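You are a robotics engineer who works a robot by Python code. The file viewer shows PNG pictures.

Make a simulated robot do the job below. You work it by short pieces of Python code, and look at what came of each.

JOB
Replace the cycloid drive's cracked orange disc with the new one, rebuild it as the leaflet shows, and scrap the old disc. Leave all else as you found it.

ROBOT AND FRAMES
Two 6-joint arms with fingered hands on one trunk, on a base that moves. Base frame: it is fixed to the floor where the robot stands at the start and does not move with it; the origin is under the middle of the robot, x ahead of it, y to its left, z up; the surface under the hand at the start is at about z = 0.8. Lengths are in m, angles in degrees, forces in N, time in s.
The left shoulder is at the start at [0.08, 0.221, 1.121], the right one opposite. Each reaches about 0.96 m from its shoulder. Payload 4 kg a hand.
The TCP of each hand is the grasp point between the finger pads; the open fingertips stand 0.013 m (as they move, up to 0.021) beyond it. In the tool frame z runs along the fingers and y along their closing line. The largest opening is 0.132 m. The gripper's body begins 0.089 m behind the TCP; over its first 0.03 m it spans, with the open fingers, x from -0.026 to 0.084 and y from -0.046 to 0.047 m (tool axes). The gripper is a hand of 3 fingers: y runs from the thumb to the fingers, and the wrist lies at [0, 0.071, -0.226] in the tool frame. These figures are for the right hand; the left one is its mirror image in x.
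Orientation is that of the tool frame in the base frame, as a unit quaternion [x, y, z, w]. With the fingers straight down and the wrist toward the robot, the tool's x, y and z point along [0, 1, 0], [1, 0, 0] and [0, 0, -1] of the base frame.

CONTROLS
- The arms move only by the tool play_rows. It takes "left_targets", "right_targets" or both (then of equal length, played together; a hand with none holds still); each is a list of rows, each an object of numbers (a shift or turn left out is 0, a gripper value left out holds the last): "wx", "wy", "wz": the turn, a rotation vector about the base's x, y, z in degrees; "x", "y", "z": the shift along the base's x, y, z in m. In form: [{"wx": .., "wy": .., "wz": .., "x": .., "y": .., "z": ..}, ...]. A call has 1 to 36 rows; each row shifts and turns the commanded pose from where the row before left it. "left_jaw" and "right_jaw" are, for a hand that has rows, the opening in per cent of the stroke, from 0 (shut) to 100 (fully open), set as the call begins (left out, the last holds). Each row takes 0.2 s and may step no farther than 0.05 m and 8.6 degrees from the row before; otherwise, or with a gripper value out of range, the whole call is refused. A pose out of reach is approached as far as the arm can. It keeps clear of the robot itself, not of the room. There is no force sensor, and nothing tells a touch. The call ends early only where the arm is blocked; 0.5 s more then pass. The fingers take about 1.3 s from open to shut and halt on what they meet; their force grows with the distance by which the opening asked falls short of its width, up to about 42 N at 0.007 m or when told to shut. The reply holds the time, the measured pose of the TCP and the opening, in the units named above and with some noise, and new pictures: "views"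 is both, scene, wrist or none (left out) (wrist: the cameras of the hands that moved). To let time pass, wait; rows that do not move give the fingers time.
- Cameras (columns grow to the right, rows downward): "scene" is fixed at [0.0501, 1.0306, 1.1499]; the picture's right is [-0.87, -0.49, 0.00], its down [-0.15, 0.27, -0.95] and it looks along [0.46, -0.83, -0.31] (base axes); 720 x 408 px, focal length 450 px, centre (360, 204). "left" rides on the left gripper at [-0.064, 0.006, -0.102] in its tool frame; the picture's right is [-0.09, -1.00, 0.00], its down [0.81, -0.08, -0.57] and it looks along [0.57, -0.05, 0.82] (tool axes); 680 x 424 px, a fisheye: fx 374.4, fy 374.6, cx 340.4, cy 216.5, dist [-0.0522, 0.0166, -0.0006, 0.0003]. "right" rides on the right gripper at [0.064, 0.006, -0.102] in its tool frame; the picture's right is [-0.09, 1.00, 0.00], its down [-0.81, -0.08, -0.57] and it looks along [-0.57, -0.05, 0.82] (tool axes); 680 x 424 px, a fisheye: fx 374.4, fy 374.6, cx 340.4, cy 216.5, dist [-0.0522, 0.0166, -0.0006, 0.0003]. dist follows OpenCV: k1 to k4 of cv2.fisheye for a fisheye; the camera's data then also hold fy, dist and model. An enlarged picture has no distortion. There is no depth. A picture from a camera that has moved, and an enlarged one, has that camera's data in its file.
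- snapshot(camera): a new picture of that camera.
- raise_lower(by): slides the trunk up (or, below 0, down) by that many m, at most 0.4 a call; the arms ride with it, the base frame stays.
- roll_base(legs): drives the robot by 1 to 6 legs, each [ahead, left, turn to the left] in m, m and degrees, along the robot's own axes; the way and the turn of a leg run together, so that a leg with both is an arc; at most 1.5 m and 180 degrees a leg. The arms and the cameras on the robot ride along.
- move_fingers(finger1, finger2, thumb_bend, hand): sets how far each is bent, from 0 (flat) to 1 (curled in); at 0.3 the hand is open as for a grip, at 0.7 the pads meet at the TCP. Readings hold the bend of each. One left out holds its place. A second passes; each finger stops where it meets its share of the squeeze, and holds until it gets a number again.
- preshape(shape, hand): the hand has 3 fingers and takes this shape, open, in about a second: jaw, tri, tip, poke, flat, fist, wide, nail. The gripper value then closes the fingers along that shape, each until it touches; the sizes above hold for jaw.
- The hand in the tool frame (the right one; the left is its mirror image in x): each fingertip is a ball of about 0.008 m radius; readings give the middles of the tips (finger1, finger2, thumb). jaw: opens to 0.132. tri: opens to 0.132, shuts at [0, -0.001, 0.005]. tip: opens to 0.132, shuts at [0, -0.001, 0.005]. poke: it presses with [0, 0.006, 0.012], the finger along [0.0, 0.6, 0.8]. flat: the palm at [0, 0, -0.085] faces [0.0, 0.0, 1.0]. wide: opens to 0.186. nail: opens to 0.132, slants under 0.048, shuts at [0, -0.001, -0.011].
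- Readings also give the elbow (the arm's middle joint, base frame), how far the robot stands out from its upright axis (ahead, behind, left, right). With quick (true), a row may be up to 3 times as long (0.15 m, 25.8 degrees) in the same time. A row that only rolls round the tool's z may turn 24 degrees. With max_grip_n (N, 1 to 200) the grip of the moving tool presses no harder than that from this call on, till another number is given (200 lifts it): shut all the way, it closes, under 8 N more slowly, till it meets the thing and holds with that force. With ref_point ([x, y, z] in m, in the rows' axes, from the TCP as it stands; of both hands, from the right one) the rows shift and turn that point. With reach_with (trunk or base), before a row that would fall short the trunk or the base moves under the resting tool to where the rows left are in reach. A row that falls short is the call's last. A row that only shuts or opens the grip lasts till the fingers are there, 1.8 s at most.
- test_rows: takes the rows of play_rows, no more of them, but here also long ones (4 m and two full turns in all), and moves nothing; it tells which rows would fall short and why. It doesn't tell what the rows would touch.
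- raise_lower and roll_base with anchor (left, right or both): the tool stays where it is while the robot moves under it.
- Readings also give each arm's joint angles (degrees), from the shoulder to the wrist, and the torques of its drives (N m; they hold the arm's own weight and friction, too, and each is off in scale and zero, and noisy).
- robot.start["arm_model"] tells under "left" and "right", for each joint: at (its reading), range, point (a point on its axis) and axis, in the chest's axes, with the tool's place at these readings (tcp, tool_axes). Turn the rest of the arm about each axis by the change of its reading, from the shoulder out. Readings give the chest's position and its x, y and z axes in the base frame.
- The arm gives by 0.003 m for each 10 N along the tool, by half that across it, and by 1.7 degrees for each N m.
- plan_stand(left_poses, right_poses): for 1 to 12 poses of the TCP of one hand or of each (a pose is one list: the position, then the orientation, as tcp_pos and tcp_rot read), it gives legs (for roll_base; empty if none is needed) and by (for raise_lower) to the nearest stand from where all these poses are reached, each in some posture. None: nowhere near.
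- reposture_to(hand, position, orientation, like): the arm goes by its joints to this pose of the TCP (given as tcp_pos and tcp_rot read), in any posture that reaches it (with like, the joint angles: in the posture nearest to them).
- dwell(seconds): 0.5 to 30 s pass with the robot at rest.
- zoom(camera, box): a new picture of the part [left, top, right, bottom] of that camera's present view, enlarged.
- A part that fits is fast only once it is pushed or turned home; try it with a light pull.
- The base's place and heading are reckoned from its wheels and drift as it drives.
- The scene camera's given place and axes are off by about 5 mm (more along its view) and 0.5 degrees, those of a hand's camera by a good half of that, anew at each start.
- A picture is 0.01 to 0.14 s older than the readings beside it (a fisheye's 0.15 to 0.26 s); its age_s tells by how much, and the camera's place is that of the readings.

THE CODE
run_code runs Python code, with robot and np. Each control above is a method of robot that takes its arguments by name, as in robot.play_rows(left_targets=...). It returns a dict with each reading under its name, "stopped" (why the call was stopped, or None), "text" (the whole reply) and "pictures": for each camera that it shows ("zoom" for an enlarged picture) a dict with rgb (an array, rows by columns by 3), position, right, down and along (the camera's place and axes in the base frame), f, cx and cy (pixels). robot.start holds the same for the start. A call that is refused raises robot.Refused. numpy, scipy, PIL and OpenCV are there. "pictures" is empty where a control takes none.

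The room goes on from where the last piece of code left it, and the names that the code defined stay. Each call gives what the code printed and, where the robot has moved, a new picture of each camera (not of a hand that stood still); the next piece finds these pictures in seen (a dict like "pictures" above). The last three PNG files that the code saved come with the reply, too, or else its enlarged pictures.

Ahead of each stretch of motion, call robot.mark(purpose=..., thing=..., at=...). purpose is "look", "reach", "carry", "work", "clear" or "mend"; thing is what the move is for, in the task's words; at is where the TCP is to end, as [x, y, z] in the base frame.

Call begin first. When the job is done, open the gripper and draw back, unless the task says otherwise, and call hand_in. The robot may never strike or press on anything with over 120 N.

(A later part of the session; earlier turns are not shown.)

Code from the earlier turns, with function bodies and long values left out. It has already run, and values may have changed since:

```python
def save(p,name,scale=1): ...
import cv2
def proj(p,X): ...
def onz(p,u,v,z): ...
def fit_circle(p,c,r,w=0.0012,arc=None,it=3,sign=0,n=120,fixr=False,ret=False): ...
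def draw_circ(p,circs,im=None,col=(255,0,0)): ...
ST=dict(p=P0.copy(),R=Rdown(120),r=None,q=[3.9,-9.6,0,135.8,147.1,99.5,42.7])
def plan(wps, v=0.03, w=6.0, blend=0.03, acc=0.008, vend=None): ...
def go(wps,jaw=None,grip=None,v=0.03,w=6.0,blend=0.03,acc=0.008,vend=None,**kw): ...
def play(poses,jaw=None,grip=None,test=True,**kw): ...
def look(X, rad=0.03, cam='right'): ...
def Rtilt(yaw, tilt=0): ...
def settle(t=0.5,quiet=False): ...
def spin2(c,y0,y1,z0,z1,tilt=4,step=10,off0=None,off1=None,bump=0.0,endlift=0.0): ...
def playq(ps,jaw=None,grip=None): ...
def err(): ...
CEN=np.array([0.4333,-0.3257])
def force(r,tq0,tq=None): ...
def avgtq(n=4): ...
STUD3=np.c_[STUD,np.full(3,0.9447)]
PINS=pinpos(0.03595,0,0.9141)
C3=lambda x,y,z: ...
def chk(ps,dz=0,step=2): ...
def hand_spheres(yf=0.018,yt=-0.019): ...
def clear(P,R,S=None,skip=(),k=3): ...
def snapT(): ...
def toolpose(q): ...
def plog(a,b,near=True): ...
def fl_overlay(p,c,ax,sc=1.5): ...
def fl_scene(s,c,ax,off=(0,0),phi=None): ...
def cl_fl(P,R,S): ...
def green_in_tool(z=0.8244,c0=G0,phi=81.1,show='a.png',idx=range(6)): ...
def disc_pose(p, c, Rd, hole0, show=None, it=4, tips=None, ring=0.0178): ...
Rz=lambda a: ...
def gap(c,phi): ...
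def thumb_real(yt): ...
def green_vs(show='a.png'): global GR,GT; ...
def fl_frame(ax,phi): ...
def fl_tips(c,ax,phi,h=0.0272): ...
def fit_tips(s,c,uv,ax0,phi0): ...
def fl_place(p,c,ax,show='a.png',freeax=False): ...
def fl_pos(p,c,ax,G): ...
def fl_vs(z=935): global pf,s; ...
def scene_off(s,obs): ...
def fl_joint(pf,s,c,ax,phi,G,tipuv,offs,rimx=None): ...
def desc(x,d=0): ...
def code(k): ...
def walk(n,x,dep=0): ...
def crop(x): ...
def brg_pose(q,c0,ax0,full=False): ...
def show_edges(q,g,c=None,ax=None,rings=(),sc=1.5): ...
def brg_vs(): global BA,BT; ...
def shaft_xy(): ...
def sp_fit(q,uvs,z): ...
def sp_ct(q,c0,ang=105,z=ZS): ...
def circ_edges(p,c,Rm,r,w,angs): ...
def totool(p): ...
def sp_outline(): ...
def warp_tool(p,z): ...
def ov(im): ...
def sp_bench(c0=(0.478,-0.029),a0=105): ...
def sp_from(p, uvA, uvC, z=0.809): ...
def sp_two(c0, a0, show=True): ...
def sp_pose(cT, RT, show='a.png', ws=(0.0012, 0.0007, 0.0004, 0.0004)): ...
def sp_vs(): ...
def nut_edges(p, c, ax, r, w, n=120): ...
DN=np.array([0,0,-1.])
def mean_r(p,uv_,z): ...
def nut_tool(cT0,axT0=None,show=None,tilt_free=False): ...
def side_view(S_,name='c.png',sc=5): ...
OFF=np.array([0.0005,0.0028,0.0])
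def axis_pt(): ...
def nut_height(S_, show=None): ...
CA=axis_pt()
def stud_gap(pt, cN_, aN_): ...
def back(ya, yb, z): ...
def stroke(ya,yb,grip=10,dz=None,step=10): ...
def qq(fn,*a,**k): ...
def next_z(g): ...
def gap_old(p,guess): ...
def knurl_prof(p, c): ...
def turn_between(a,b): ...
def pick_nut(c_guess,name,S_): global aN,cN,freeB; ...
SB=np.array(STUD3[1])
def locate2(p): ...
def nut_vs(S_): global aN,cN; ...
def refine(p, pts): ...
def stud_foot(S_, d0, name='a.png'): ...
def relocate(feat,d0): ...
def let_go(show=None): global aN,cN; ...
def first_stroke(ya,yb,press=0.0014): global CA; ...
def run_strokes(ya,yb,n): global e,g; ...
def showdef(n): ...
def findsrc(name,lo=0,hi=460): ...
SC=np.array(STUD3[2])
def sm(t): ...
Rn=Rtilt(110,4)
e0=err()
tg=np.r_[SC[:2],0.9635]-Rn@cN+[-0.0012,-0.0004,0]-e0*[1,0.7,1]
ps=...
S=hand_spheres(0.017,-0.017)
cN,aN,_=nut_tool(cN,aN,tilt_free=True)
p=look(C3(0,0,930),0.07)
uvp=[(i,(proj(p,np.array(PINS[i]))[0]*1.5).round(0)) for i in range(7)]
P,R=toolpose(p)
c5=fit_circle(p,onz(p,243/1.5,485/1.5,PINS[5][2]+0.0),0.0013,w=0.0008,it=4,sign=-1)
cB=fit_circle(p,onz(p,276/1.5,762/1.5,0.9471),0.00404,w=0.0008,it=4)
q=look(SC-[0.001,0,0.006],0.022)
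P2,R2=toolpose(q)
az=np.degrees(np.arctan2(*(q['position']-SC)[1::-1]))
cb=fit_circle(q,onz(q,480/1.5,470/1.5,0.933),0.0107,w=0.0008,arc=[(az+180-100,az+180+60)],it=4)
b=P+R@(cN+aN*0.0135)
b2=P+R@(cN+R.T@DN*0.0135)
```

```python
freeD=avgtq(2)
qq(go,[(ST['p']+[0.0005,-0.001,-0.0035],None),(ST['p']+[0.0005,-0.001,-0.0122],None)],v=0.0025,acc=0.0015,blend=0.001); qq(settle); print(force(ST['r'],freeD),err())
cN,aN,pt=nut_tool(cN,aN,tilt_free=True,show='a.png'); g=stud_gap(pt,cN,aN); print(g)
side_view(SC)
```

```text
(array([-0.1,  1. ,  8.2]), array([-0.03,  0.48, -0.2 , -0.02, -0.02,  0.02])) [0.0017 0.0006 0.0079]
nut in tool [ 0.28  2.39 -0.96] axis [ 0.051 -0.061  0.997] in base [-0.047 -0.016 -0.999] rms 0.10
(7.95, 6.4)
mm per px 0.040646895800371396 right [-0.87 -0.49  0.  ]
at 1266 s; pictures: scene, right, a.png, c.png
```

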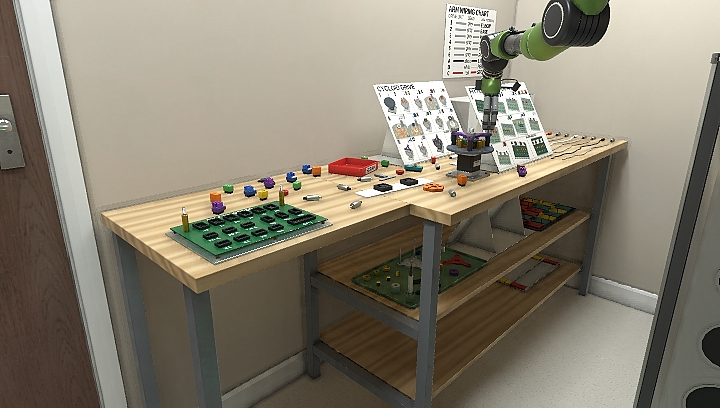

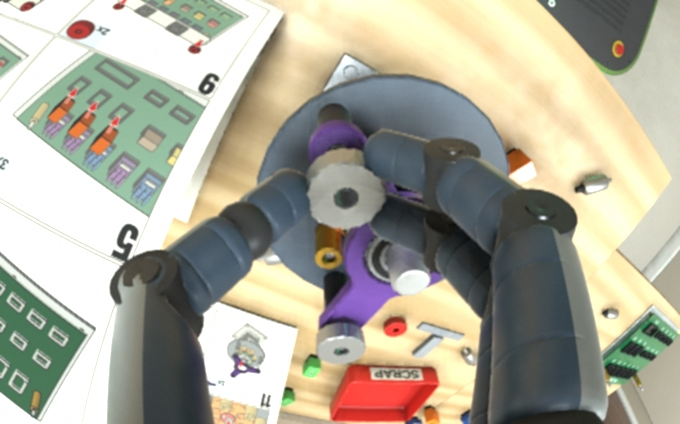

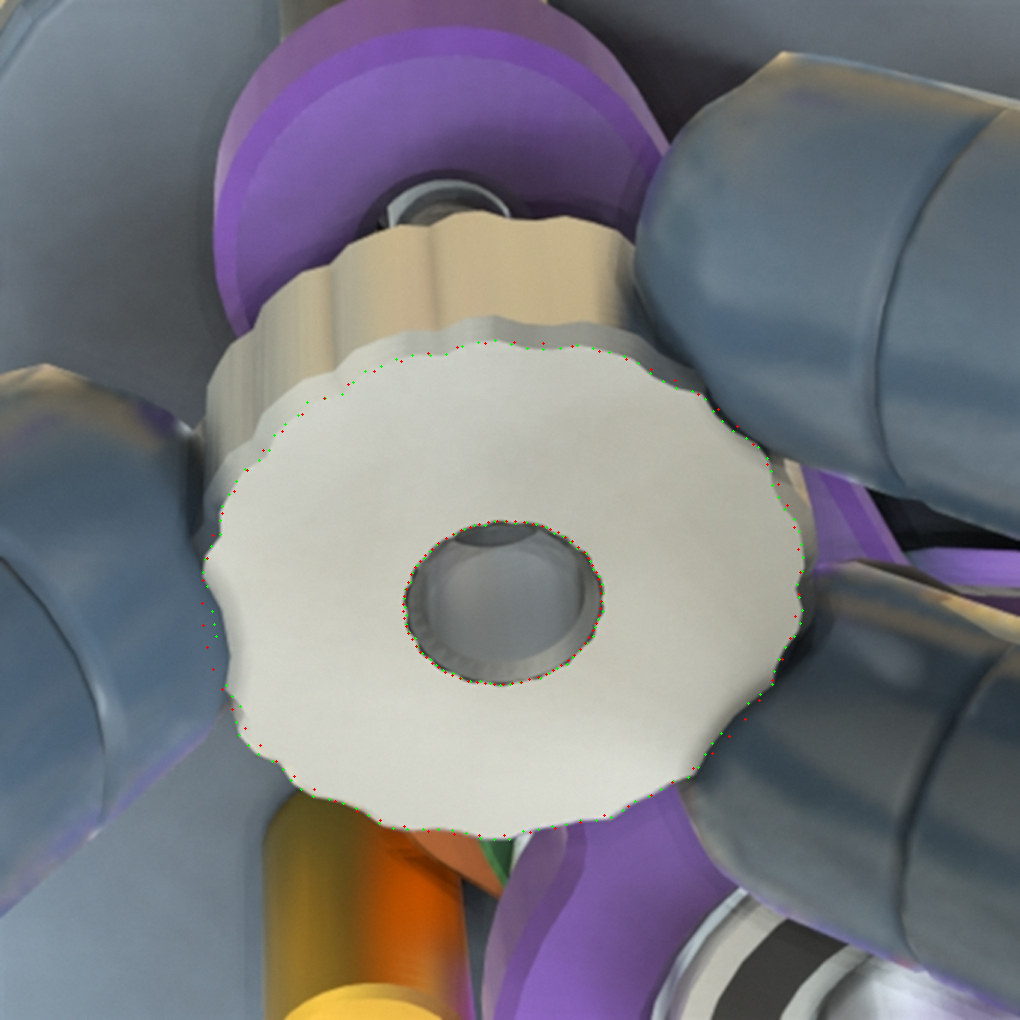

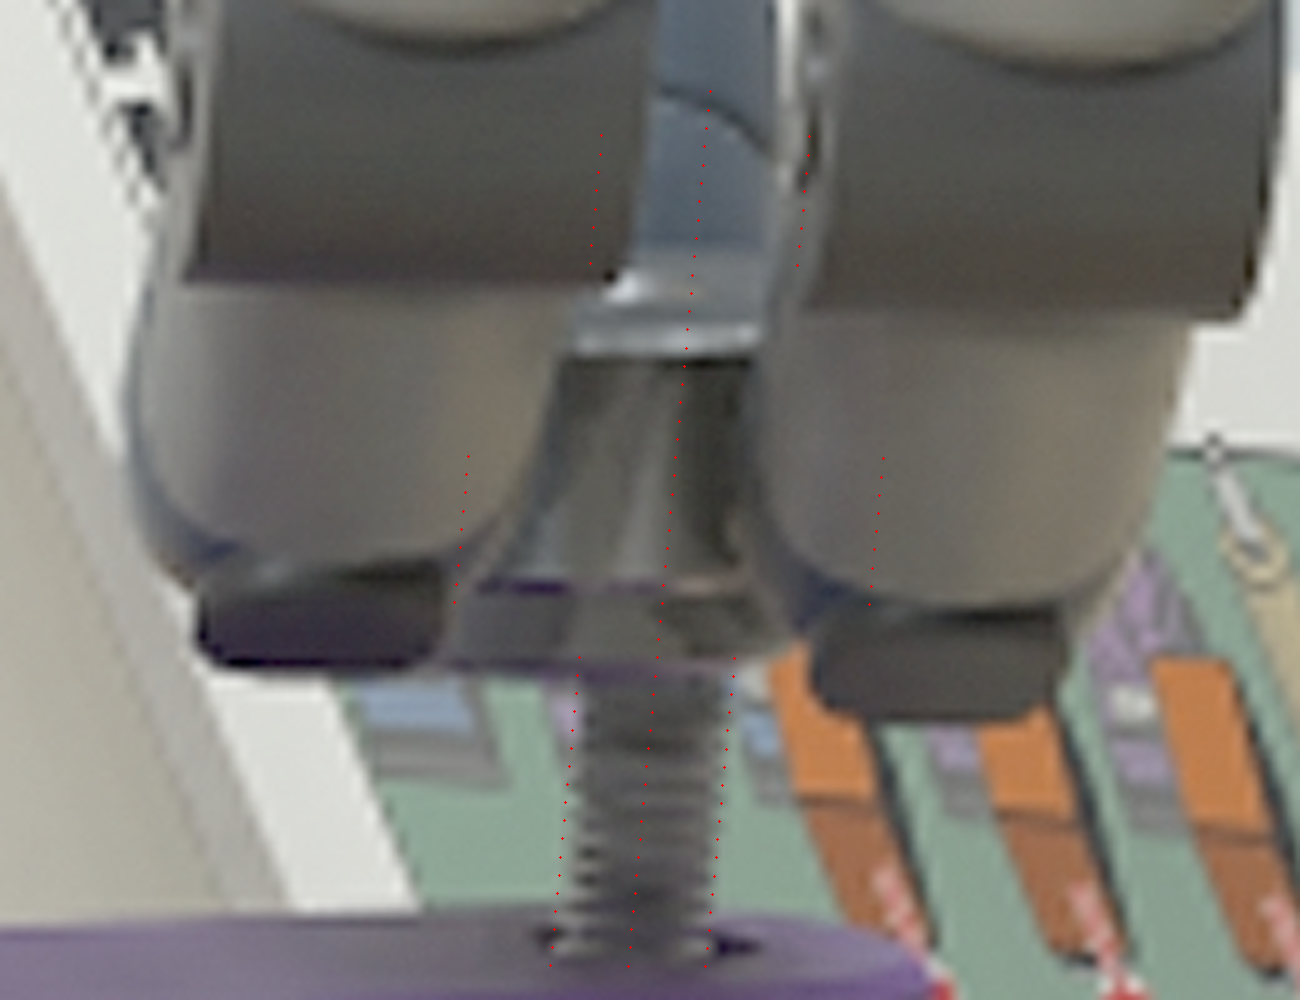

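```python
robot.mark(purpose='mend',thing='third nut: centre it on its stud',at=[float(SC[0]),float(SC[1]),0.951])
qq(go,[(ST['p']+[-0.0003,0,0.0036],None),(ST['p']+[-0.0013,-0.0004,0.0046],None)],v=0.002,acc=0.0015,blend=0.001); qq(settle); print(force(ST['r'],freeD),err())
cN,aN,pt=nut_tool(cN,aN,tilt_free=True)
side_view(SC)
def cmp_y():
    p=look(C3(0,0,930),0.07); P,R=toolpose(p); out=[]
    for X,r_,sg in ((np.array(PINS[5]),0.0018,-1),(np.r_[SB[:2],0.9471],0.00404,None)):
        kw={} if sg is None else dict(sign=sg)
        c=fit_circle(p,X+[-0.0001,-0.0007,0],r_,w=0.0015,it=4,**kw); out.append(c[0]-X); print(((c[0]-X)*1e3).round(2),round(c[1]*1e3,2),round(c[2],2))
    d=np.mean(out,0); b=P+R@(cN+aN*0.0135); b2=P+R@cN
    print('bottom - stud',((b-SC-d)*1e3).round(2),'tool',(R.T@np.r_[(b-SC-d)[:2],0]*1e3).round(2),'top',((b2-SC-d)*1e3).round(2),(R.T@np.r_[(b2-SC-d)[:2],0]*1e3).round(2))
cmp_y()
```

```text
(array([ 0.2, -0.2, -0.5]), array([ 0.03,  0.38, -0.15, -0.03, -0.02,  0.04])) [0.0006 0.0004 0.0044]
nut in tool [ 0.91  2.2  -0.24] axis [-0.007 -0.06   0.998] in base [ 0.004  0.008 -1.   ] rms 0.10
mm per px 0.040646895800371396 right [-0.87 -0.49  0.  ]
[-0.53 -1.47  0.  ] 1.78 0.95
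[-0.44 -1.61  0.  ] 4.0 0.96
bottom - stud [0.07 1.08 0.47] tool [-0.44  0.99  0.06] top [-0.02  1.02 13.97] [-0.33  0.97  0.06]
at 1268 s; pictures: scene, c.png
```

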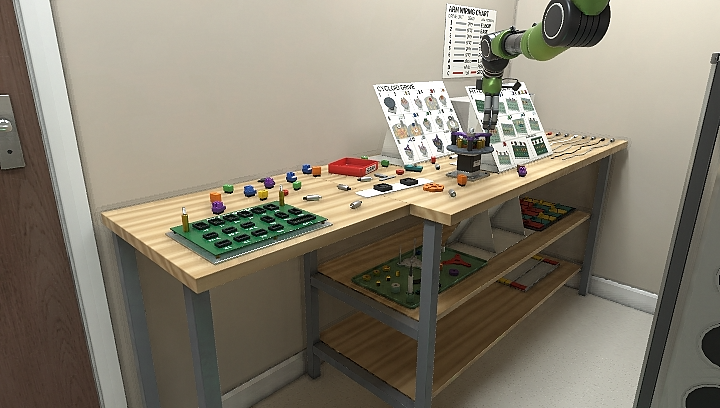

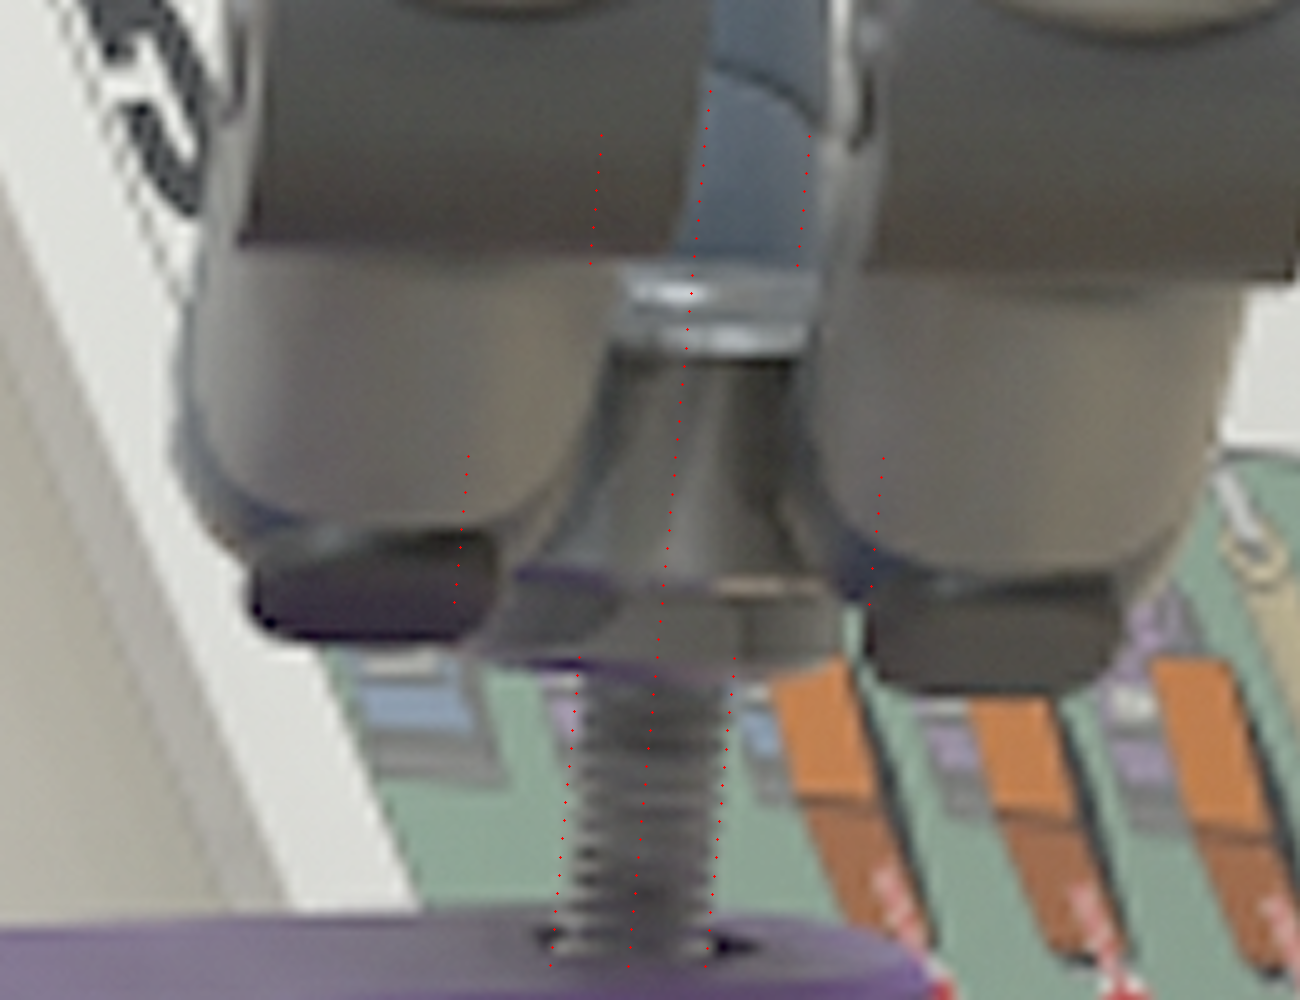

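```python
q=look(SC-[0.001,0,0.004],0.02); P2,R2=toolpose(q)
top=P2+R2@cN; t=np.linspace(0,2*np.pi,60)
im=np.ascontiguousarray(cv2.resize((255*(q['rgb']/255.)**0.7).astype(np.uint8),None,fx=1.5,fy=1.5))
for r_,dz,col in ((0.00404,0,(0,255,0)),(0.00445,0.933-0.9447-0.0139,(255,0,0)),(0.0112,0.933-0.9447-0.0139,(255,255,0)),(0.006,0.896-0.9447-0.0139,(0,255,255))):
    for u,v in proj(q,top+np.c_[r_*np.cos(t),r_*np.sin(t),np.full(60,dz)]): cv2.circle(im,(int(u*1.5+.7),int(v*1.5+.7)),1,col,-1)
save(im,'a.png'); print(np.linalg.norm(SC-q['position'])/q['f']/1.5*1e3)
```

```text
0.04006159268946218
at 1268 s; pictures: a.png
```

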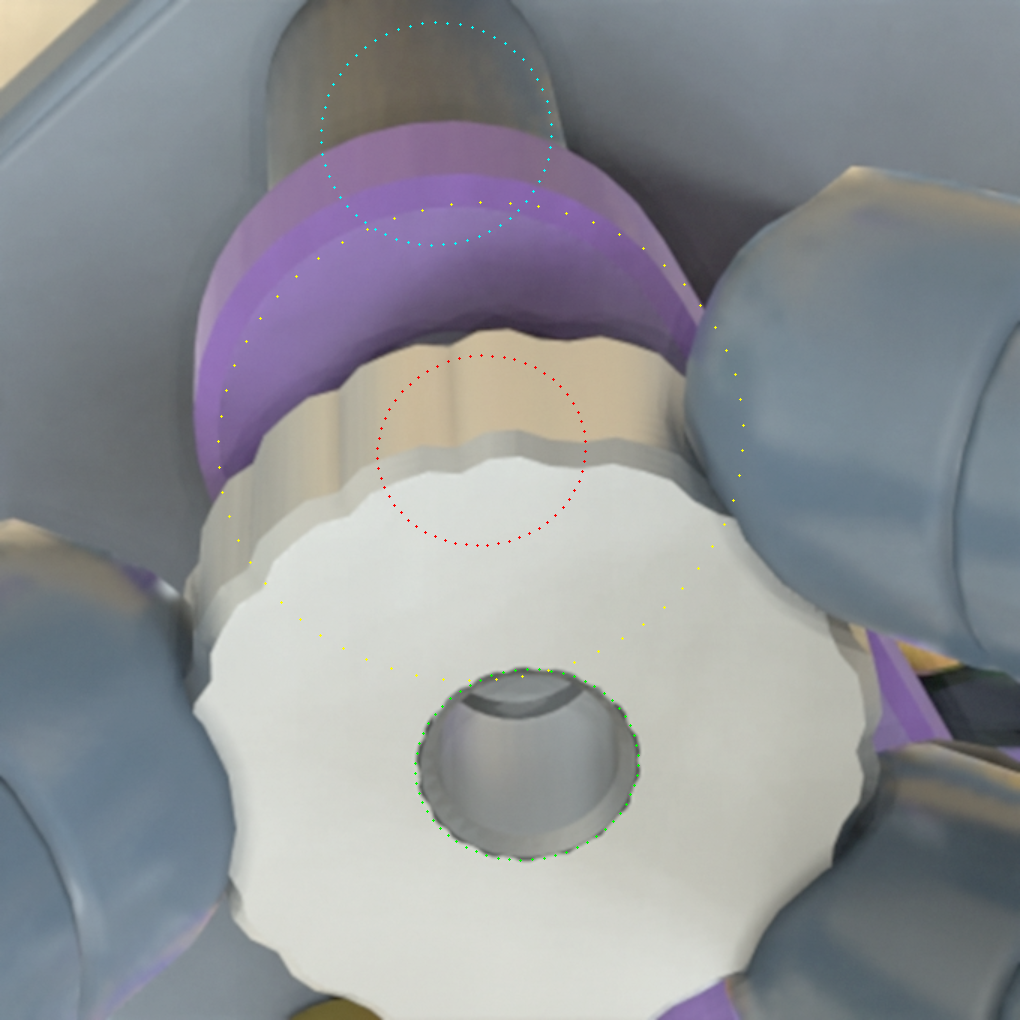

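```python
qq(go,[(ST['p']+[0.0002,-0.0012,0.0],None),(ST['p']+[0.0001,-0.0012,-0.0032],None)],v=0.0012,acc=0.001,blend=0.0003); qq(settle); print(force(ST['r'],freeD),err())
cN,aN,pt=nut_tool(cN,aN,tilt_free=True,show='a.png')
side_view(SC); cmp_y()
```

```text
(array([-1. ,  0.9, -0.5]), array([ 0.01,  0.11, -0.04,  0.01, -0.  , -0.01])) [0.0002 0.001  0.0057]
nut in tool [0.64 2.29 0.36] axis [-0.01  -0.041  0.999] in base [-0.     0.028 -1.   ] rms 0.09
mm per px 0.040646895800371396 right [-0.87 -0.49  0.  ]
[ 0.04 -0.8   0.  ] 1.82 0.94
[ 0.48 -0.81  0.  ] 4.05 0.96
bottom - stud [-0.69 -0.98 -2.35] tool [ 0.99 -0.68 -0.04] top [-0.72 -1.32 11.14] [ 1.13 -0.99 -0.06]
at 1269 s; pictures: scene, right, a.png, c.png
```

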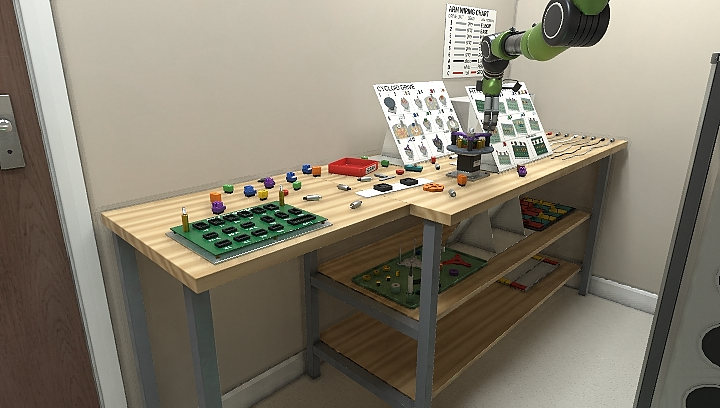

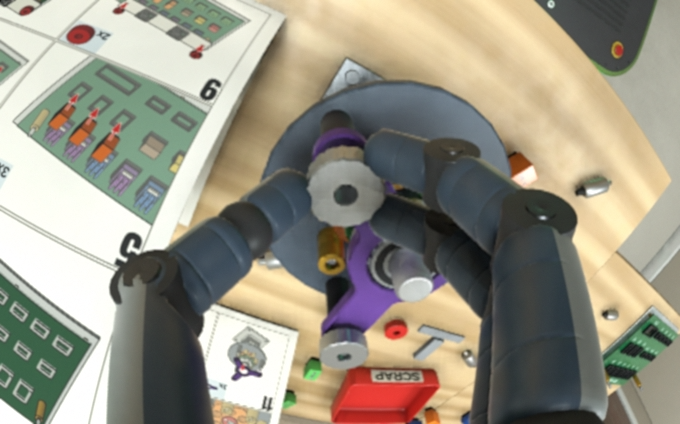

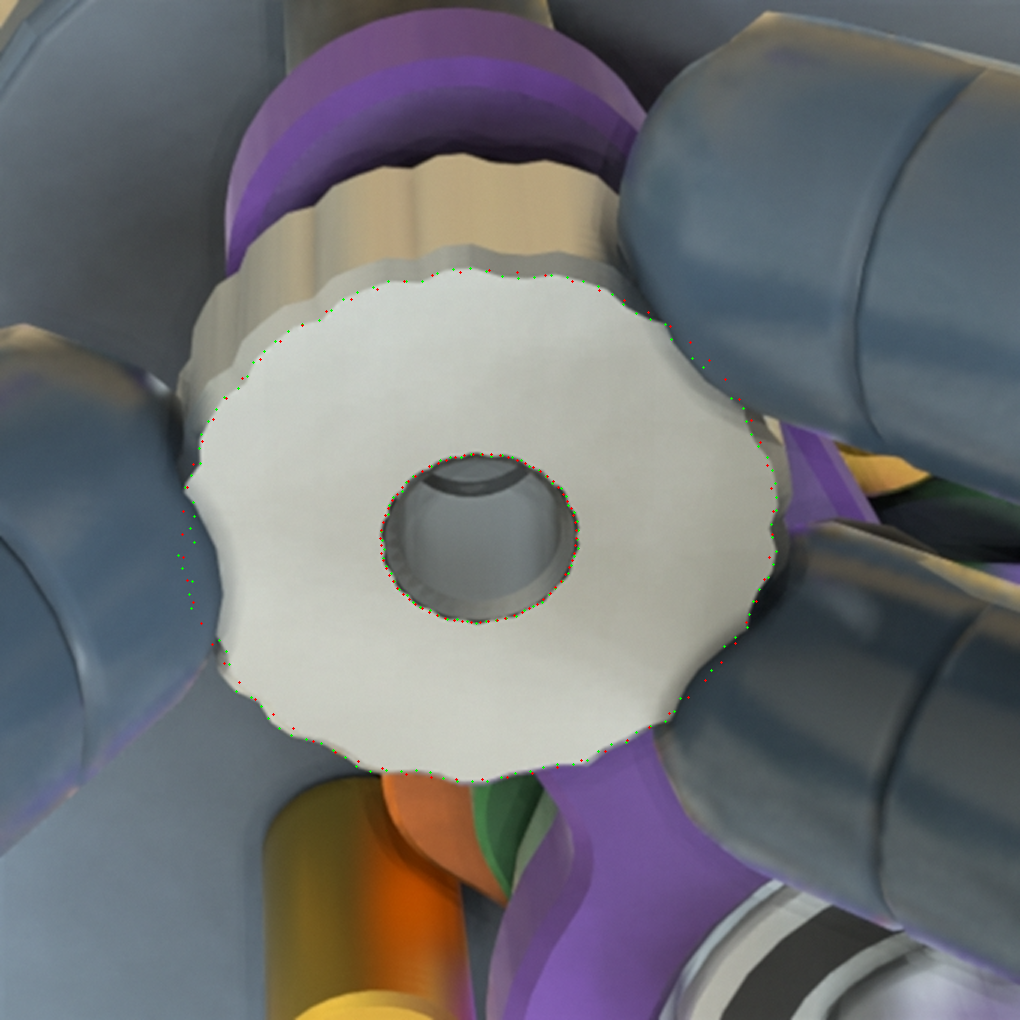

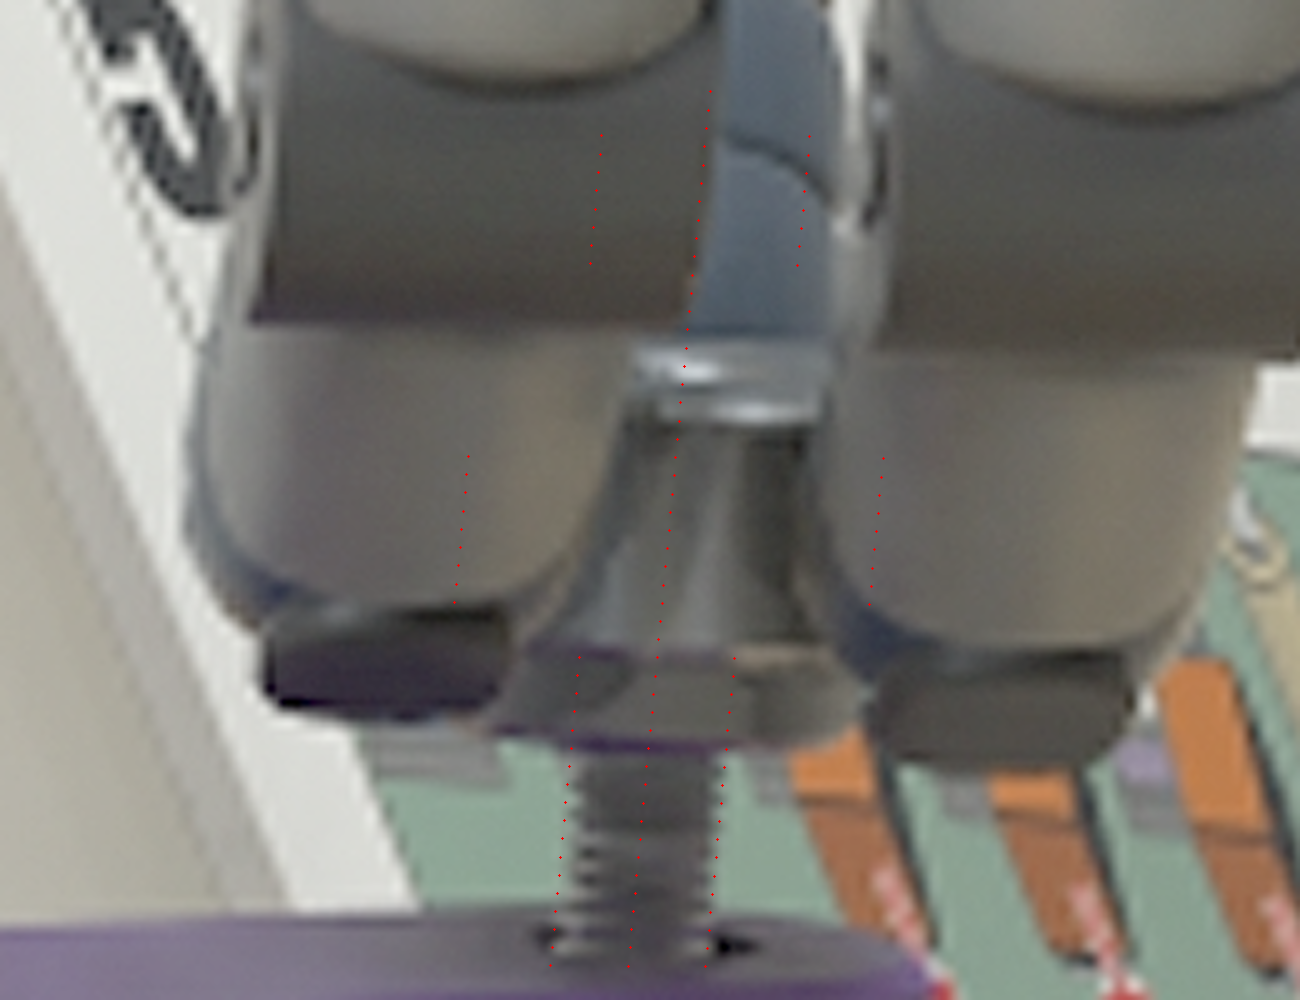

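```python
robot.mark(purpose='carry',thing='third nut',at=[float(SC[0]),float(SC[1]),0.951])
qq(go,[(ST['p']+[0.0005,0.0006,-0.002],None),(ST['p']+[0.0005,0.0006,-0.0044],None)],v=0.0015,acc=0.001,blend=0.0005); qq(settle); print(force(ST['r'],freeD),err())
cN,aN,pt=nut_tool(cN,aN,tilt_free=True,show='a.png'); g=stud_gap(pt,cN,aN); print(g)
side_view(SC); cmp_y()
```

```text
(array([-2.4,  0.4,  1.9]), array([ 0.41, -0.  ,  0.04,  0.02, -0.01,  0.05])) [-0.0004  0.0007  0.0061]
nut in tool [0.64 2.76 0.61] axis [-0.002 -0.072  0.997] in base [ 0.004 -0.004 -1.   ] rms 0.10
(6.6, 22.5)
mm per px 0.040646895800371396 right [-0.87 -0.49  0.  ]
[0.44 0.6  0.  ] 1.8 0.97
[-0.17  0.5   0.  ] 3.39 0.72
bottom - stud [-0.48 -0.31 -7.  ] tool [ 0.56 -0.13 -0.01] top [-0.58 -0.19  6.5 ] [0.61 0.02 0.  ]
at 1271 s; pictures: scene, right, a.png, c.png
```

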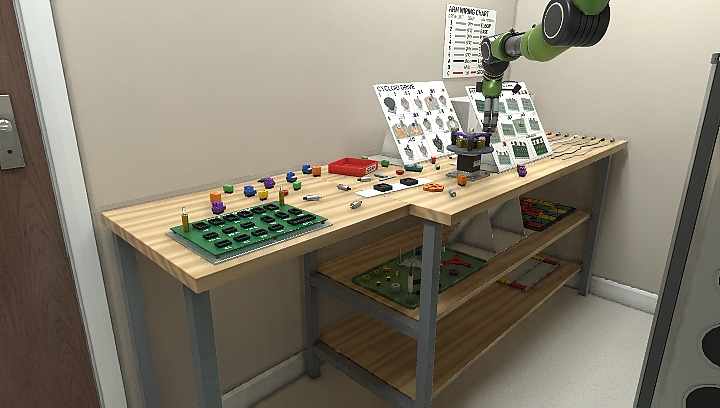

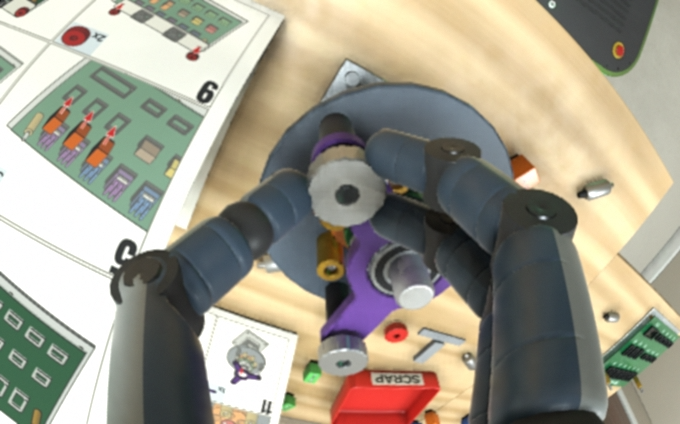

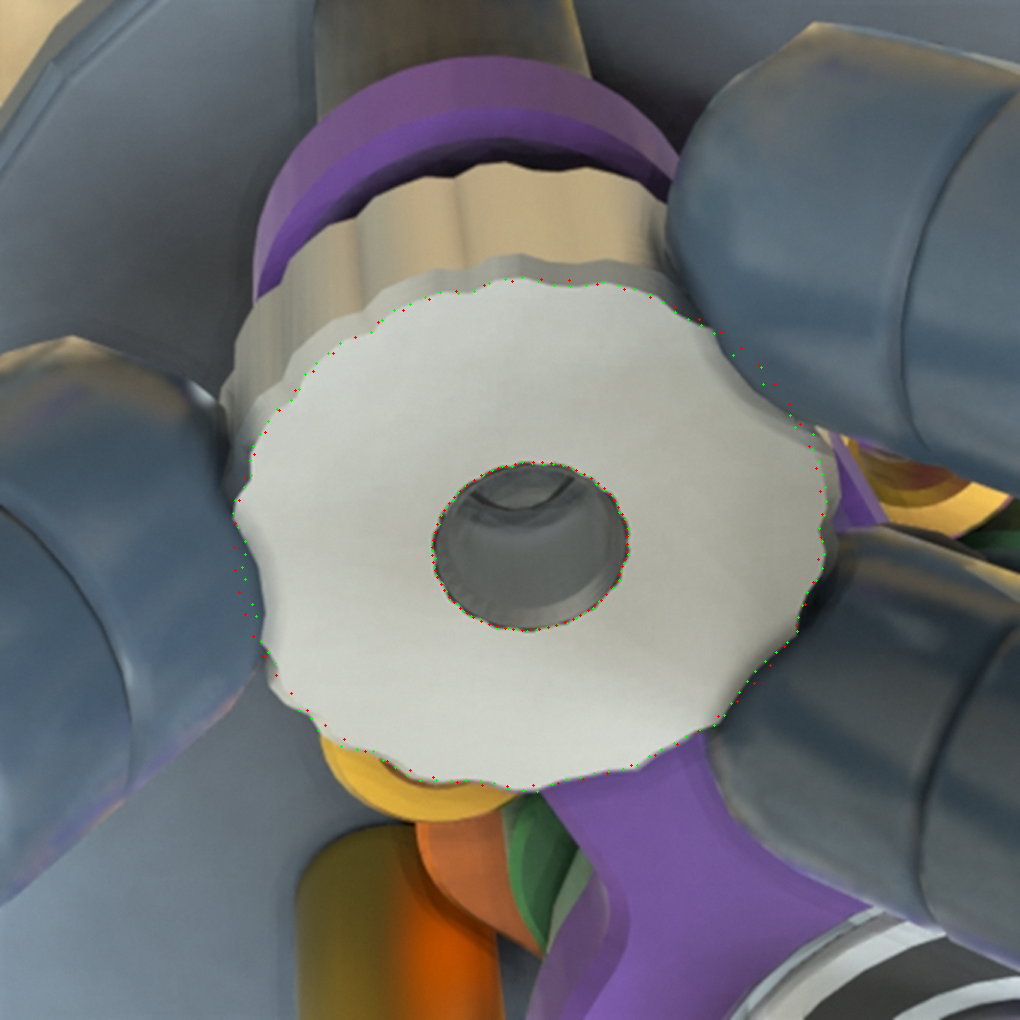

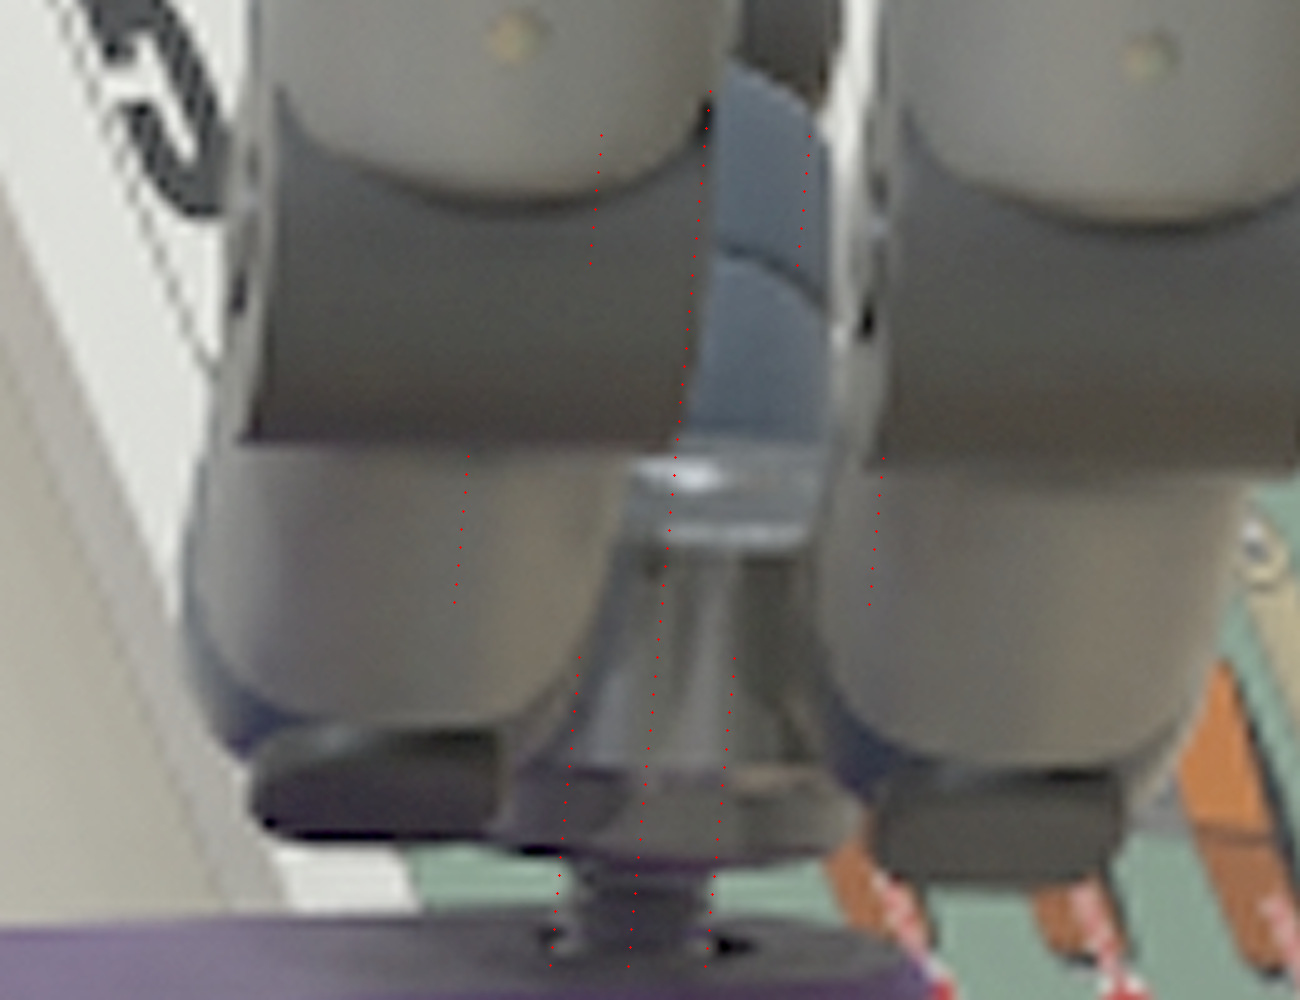

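```python
def first_stroke2(ya,yb,shift,press=0.0014):
    global CA
    O1=np.array([0.0003,(cN[1]+OFF[1])/2,0]); CA=ST['p']+ST['R']@np.array([0.0003,cN[1],0])
    ps=spin2(CA,ya,yb,0,0,off0=np.array([0.0003,cN[1],0]),off1=O1); n=len(ps)
    ps=[(P+np.r_[shift*min(1,(i+1)/2),CA[2]-press*min(1,(i+1)/4)-0.0009*(i+1)/n],R) for i,(P,R) in enumerate(ps)]
    playq(ps); r=ST['r']; print('>>> t',r['clock'],'open',r['right_opening'],'tq',r['right_joint torques'],'err',(err()*1e3).round(1))
    CA=axis_pt()
KP=[]
robot.mark(purpose='work',thing='third nut: screw on',at=[float(SC[0]),float(SC[1]),0.948])
qq(first_stroke2,110,-218,np.array([0.0009,0.0002]),0.0012); e,g=qq(let_go,'a.png')
side_view(SC)
```

```text
>>> t 1278.5 open 0.018 tq [-2.02, 12.05, 1.43, 8.96, 1.02, 0.8, 0.47] err [-0.2 -0.7  6.7]
>>> gap (5.65, 30.5) nut - axis [-1.9 -0.8 -0.1] turned cw None
mm per px 0.040646895800371396 right [-0.87 -0.49  0.  ]
at 1280 s; pictures: scene, right, a.png, c.png
```

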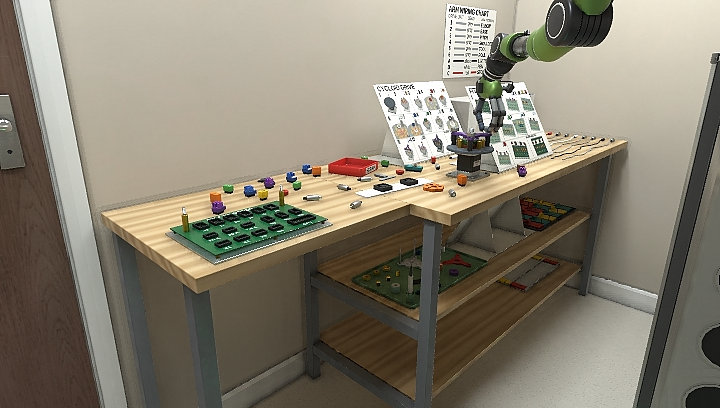

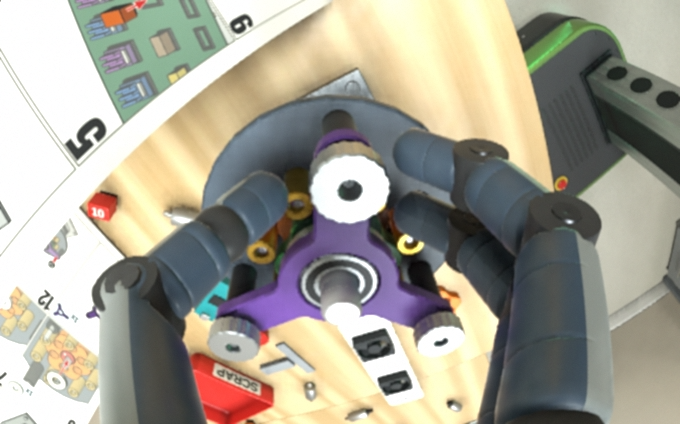

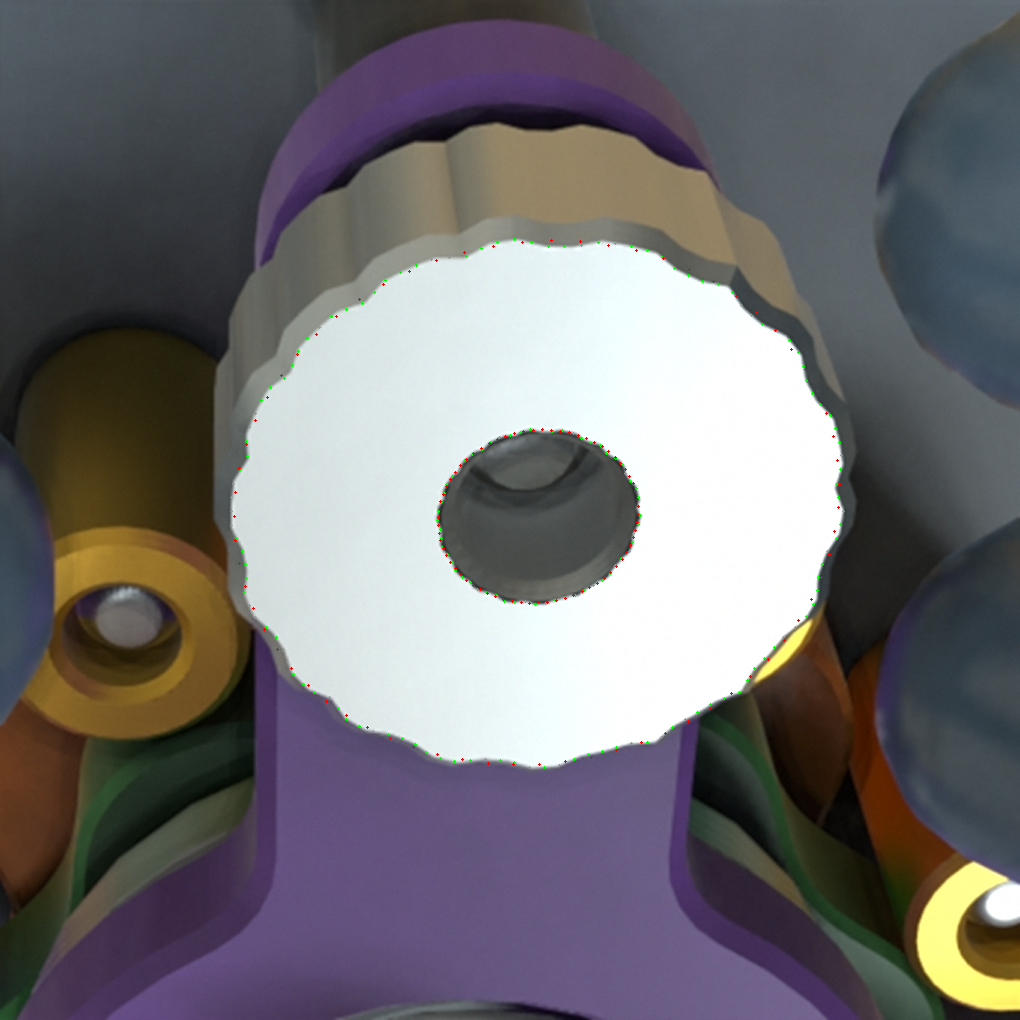

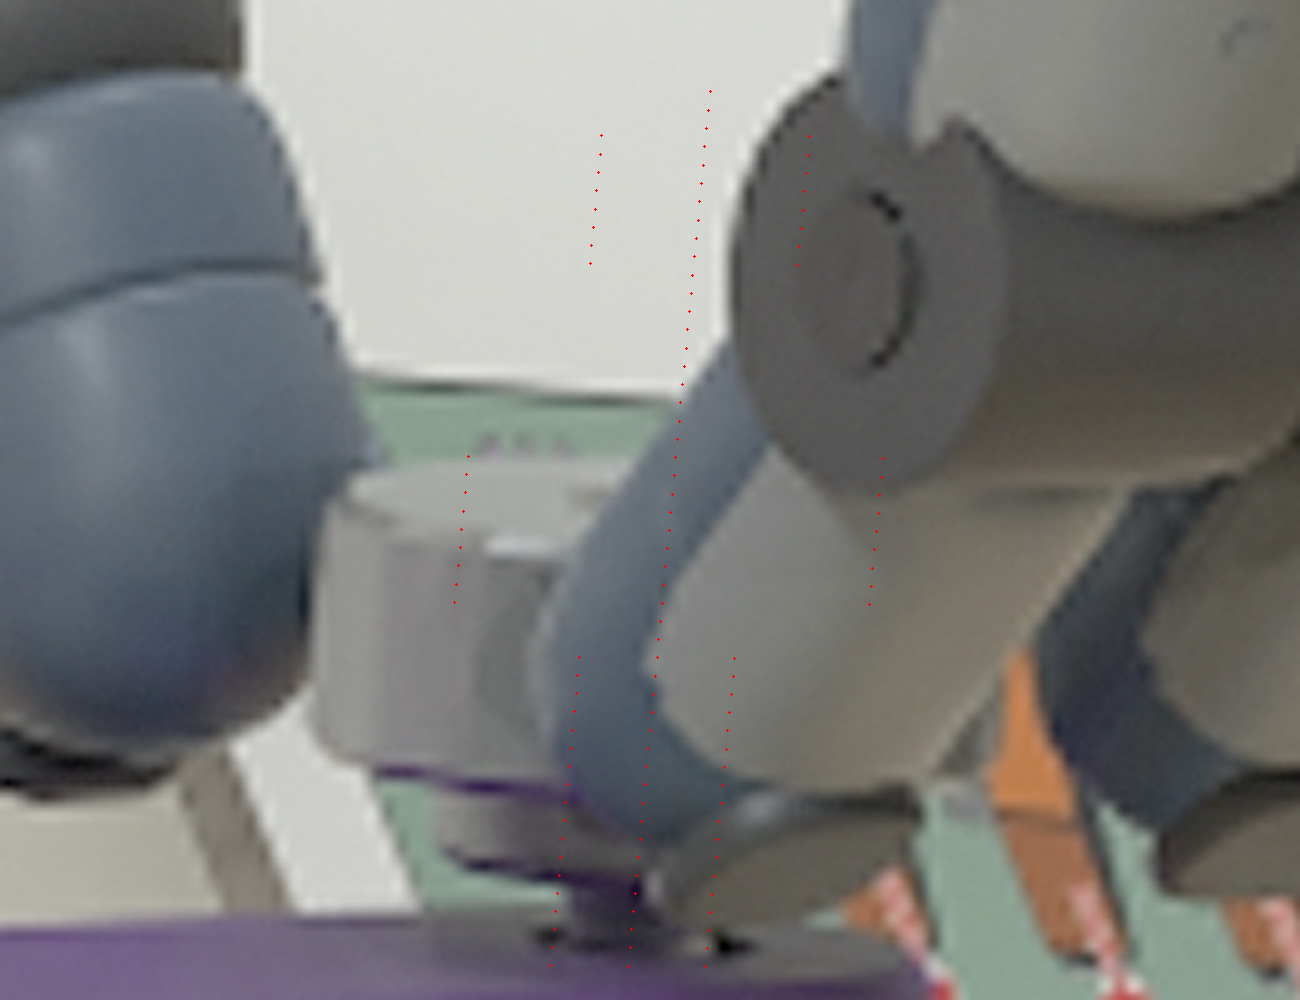

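```python
run_strokes(110,-218,3)
```

```text
>>> t 1294.1 open 0.0172 tq [-0.57, 14.19, 1.56, 9.07, 0.27, 1.15, 0.17] err [1.3 0.6 6. ]
>>> gap (4.75, 29.6) nut - axis [-1.4 -0.1 -0.9] turned cw [(325, 0.99), (305, 0.65)]
>>> t 1309.3 open 0.017 tq [-0.94, 10.92, 1.41, 8.6, 0.47, 0.42, 0.28] err [ 0.4 -0.9  6.1]
>>> gap (3.95, 37.7) nut - axis [-0.1  0.2 -1.1] turned cw [(320, 0.99), (340, 0.66)]
>>> t 1324.9 open 0.0181 tq [-0.39, 12.67, 1.78, 9.52, 0.27, 1.01, 0.12] err [ 0.3 -0.3  8.4]
>>> gap (3.05, 77.0) nut - axis [ 0.1  0.5 -2.1] turned cw [(320, 0.99), (300, 0.64)]
at 1327 s; pictures: scene, a.png
```

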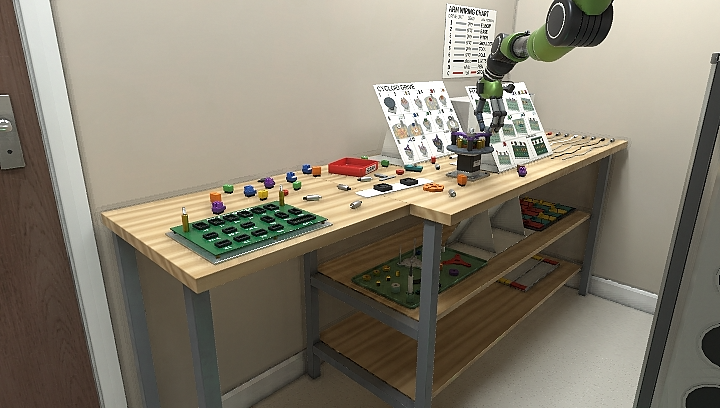

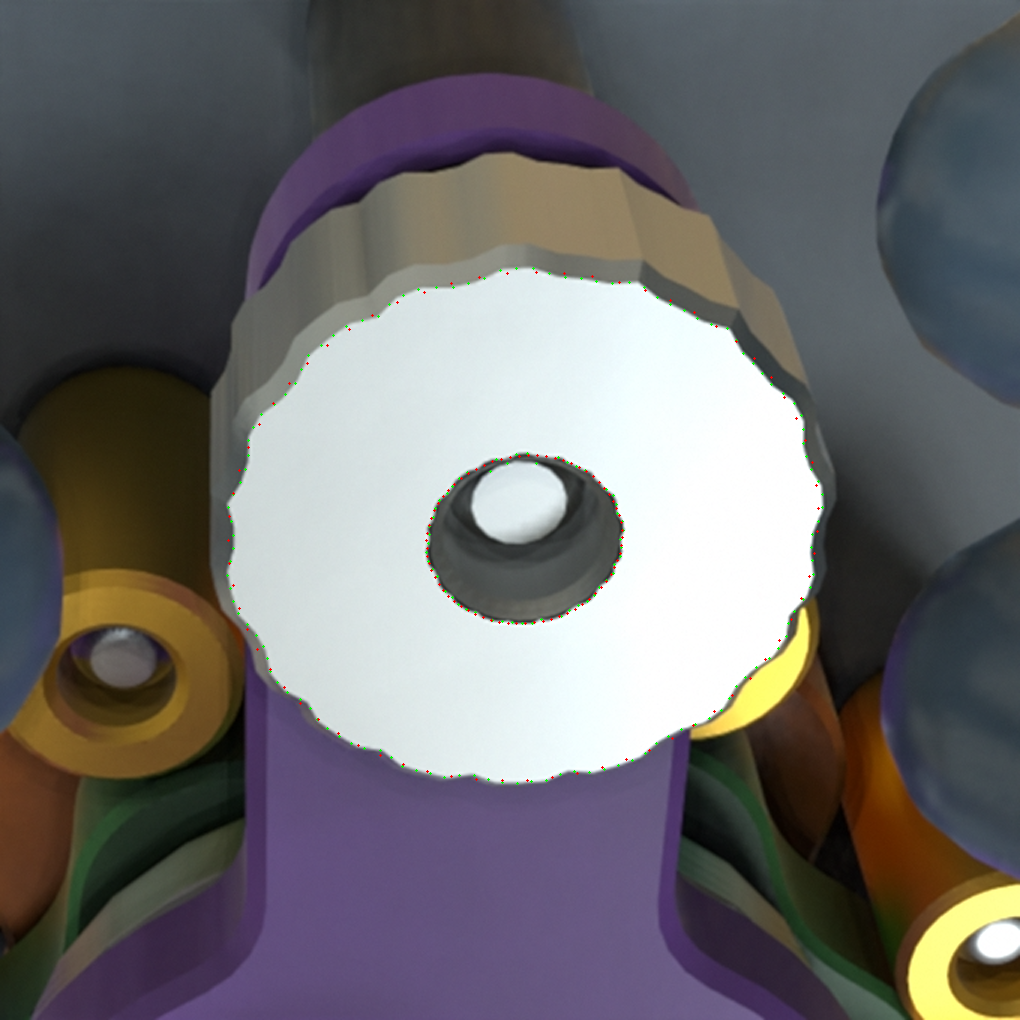

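```python
CA[:2]+=0.5*e[:2]; qq(back,-218,52,next_z(g)); qq(stroke,52,-218,grip=20,dz=0.0); e,g=qq(let_go,'a.png')
```

```text
>>> t 1338.7 open 0.019 tq [-4.27, 12.42, 1.44, 8.62, 2.23, 0.5, 1.16] err [-0.7 -4.   7.6]
>>> gap (2.5, 104.6) nut - axis [-1.1  0.4 -1.5] turned cw [(228, 0.99), (208, 0.65)]
at 1341 s; pictures: scene, a.png
```

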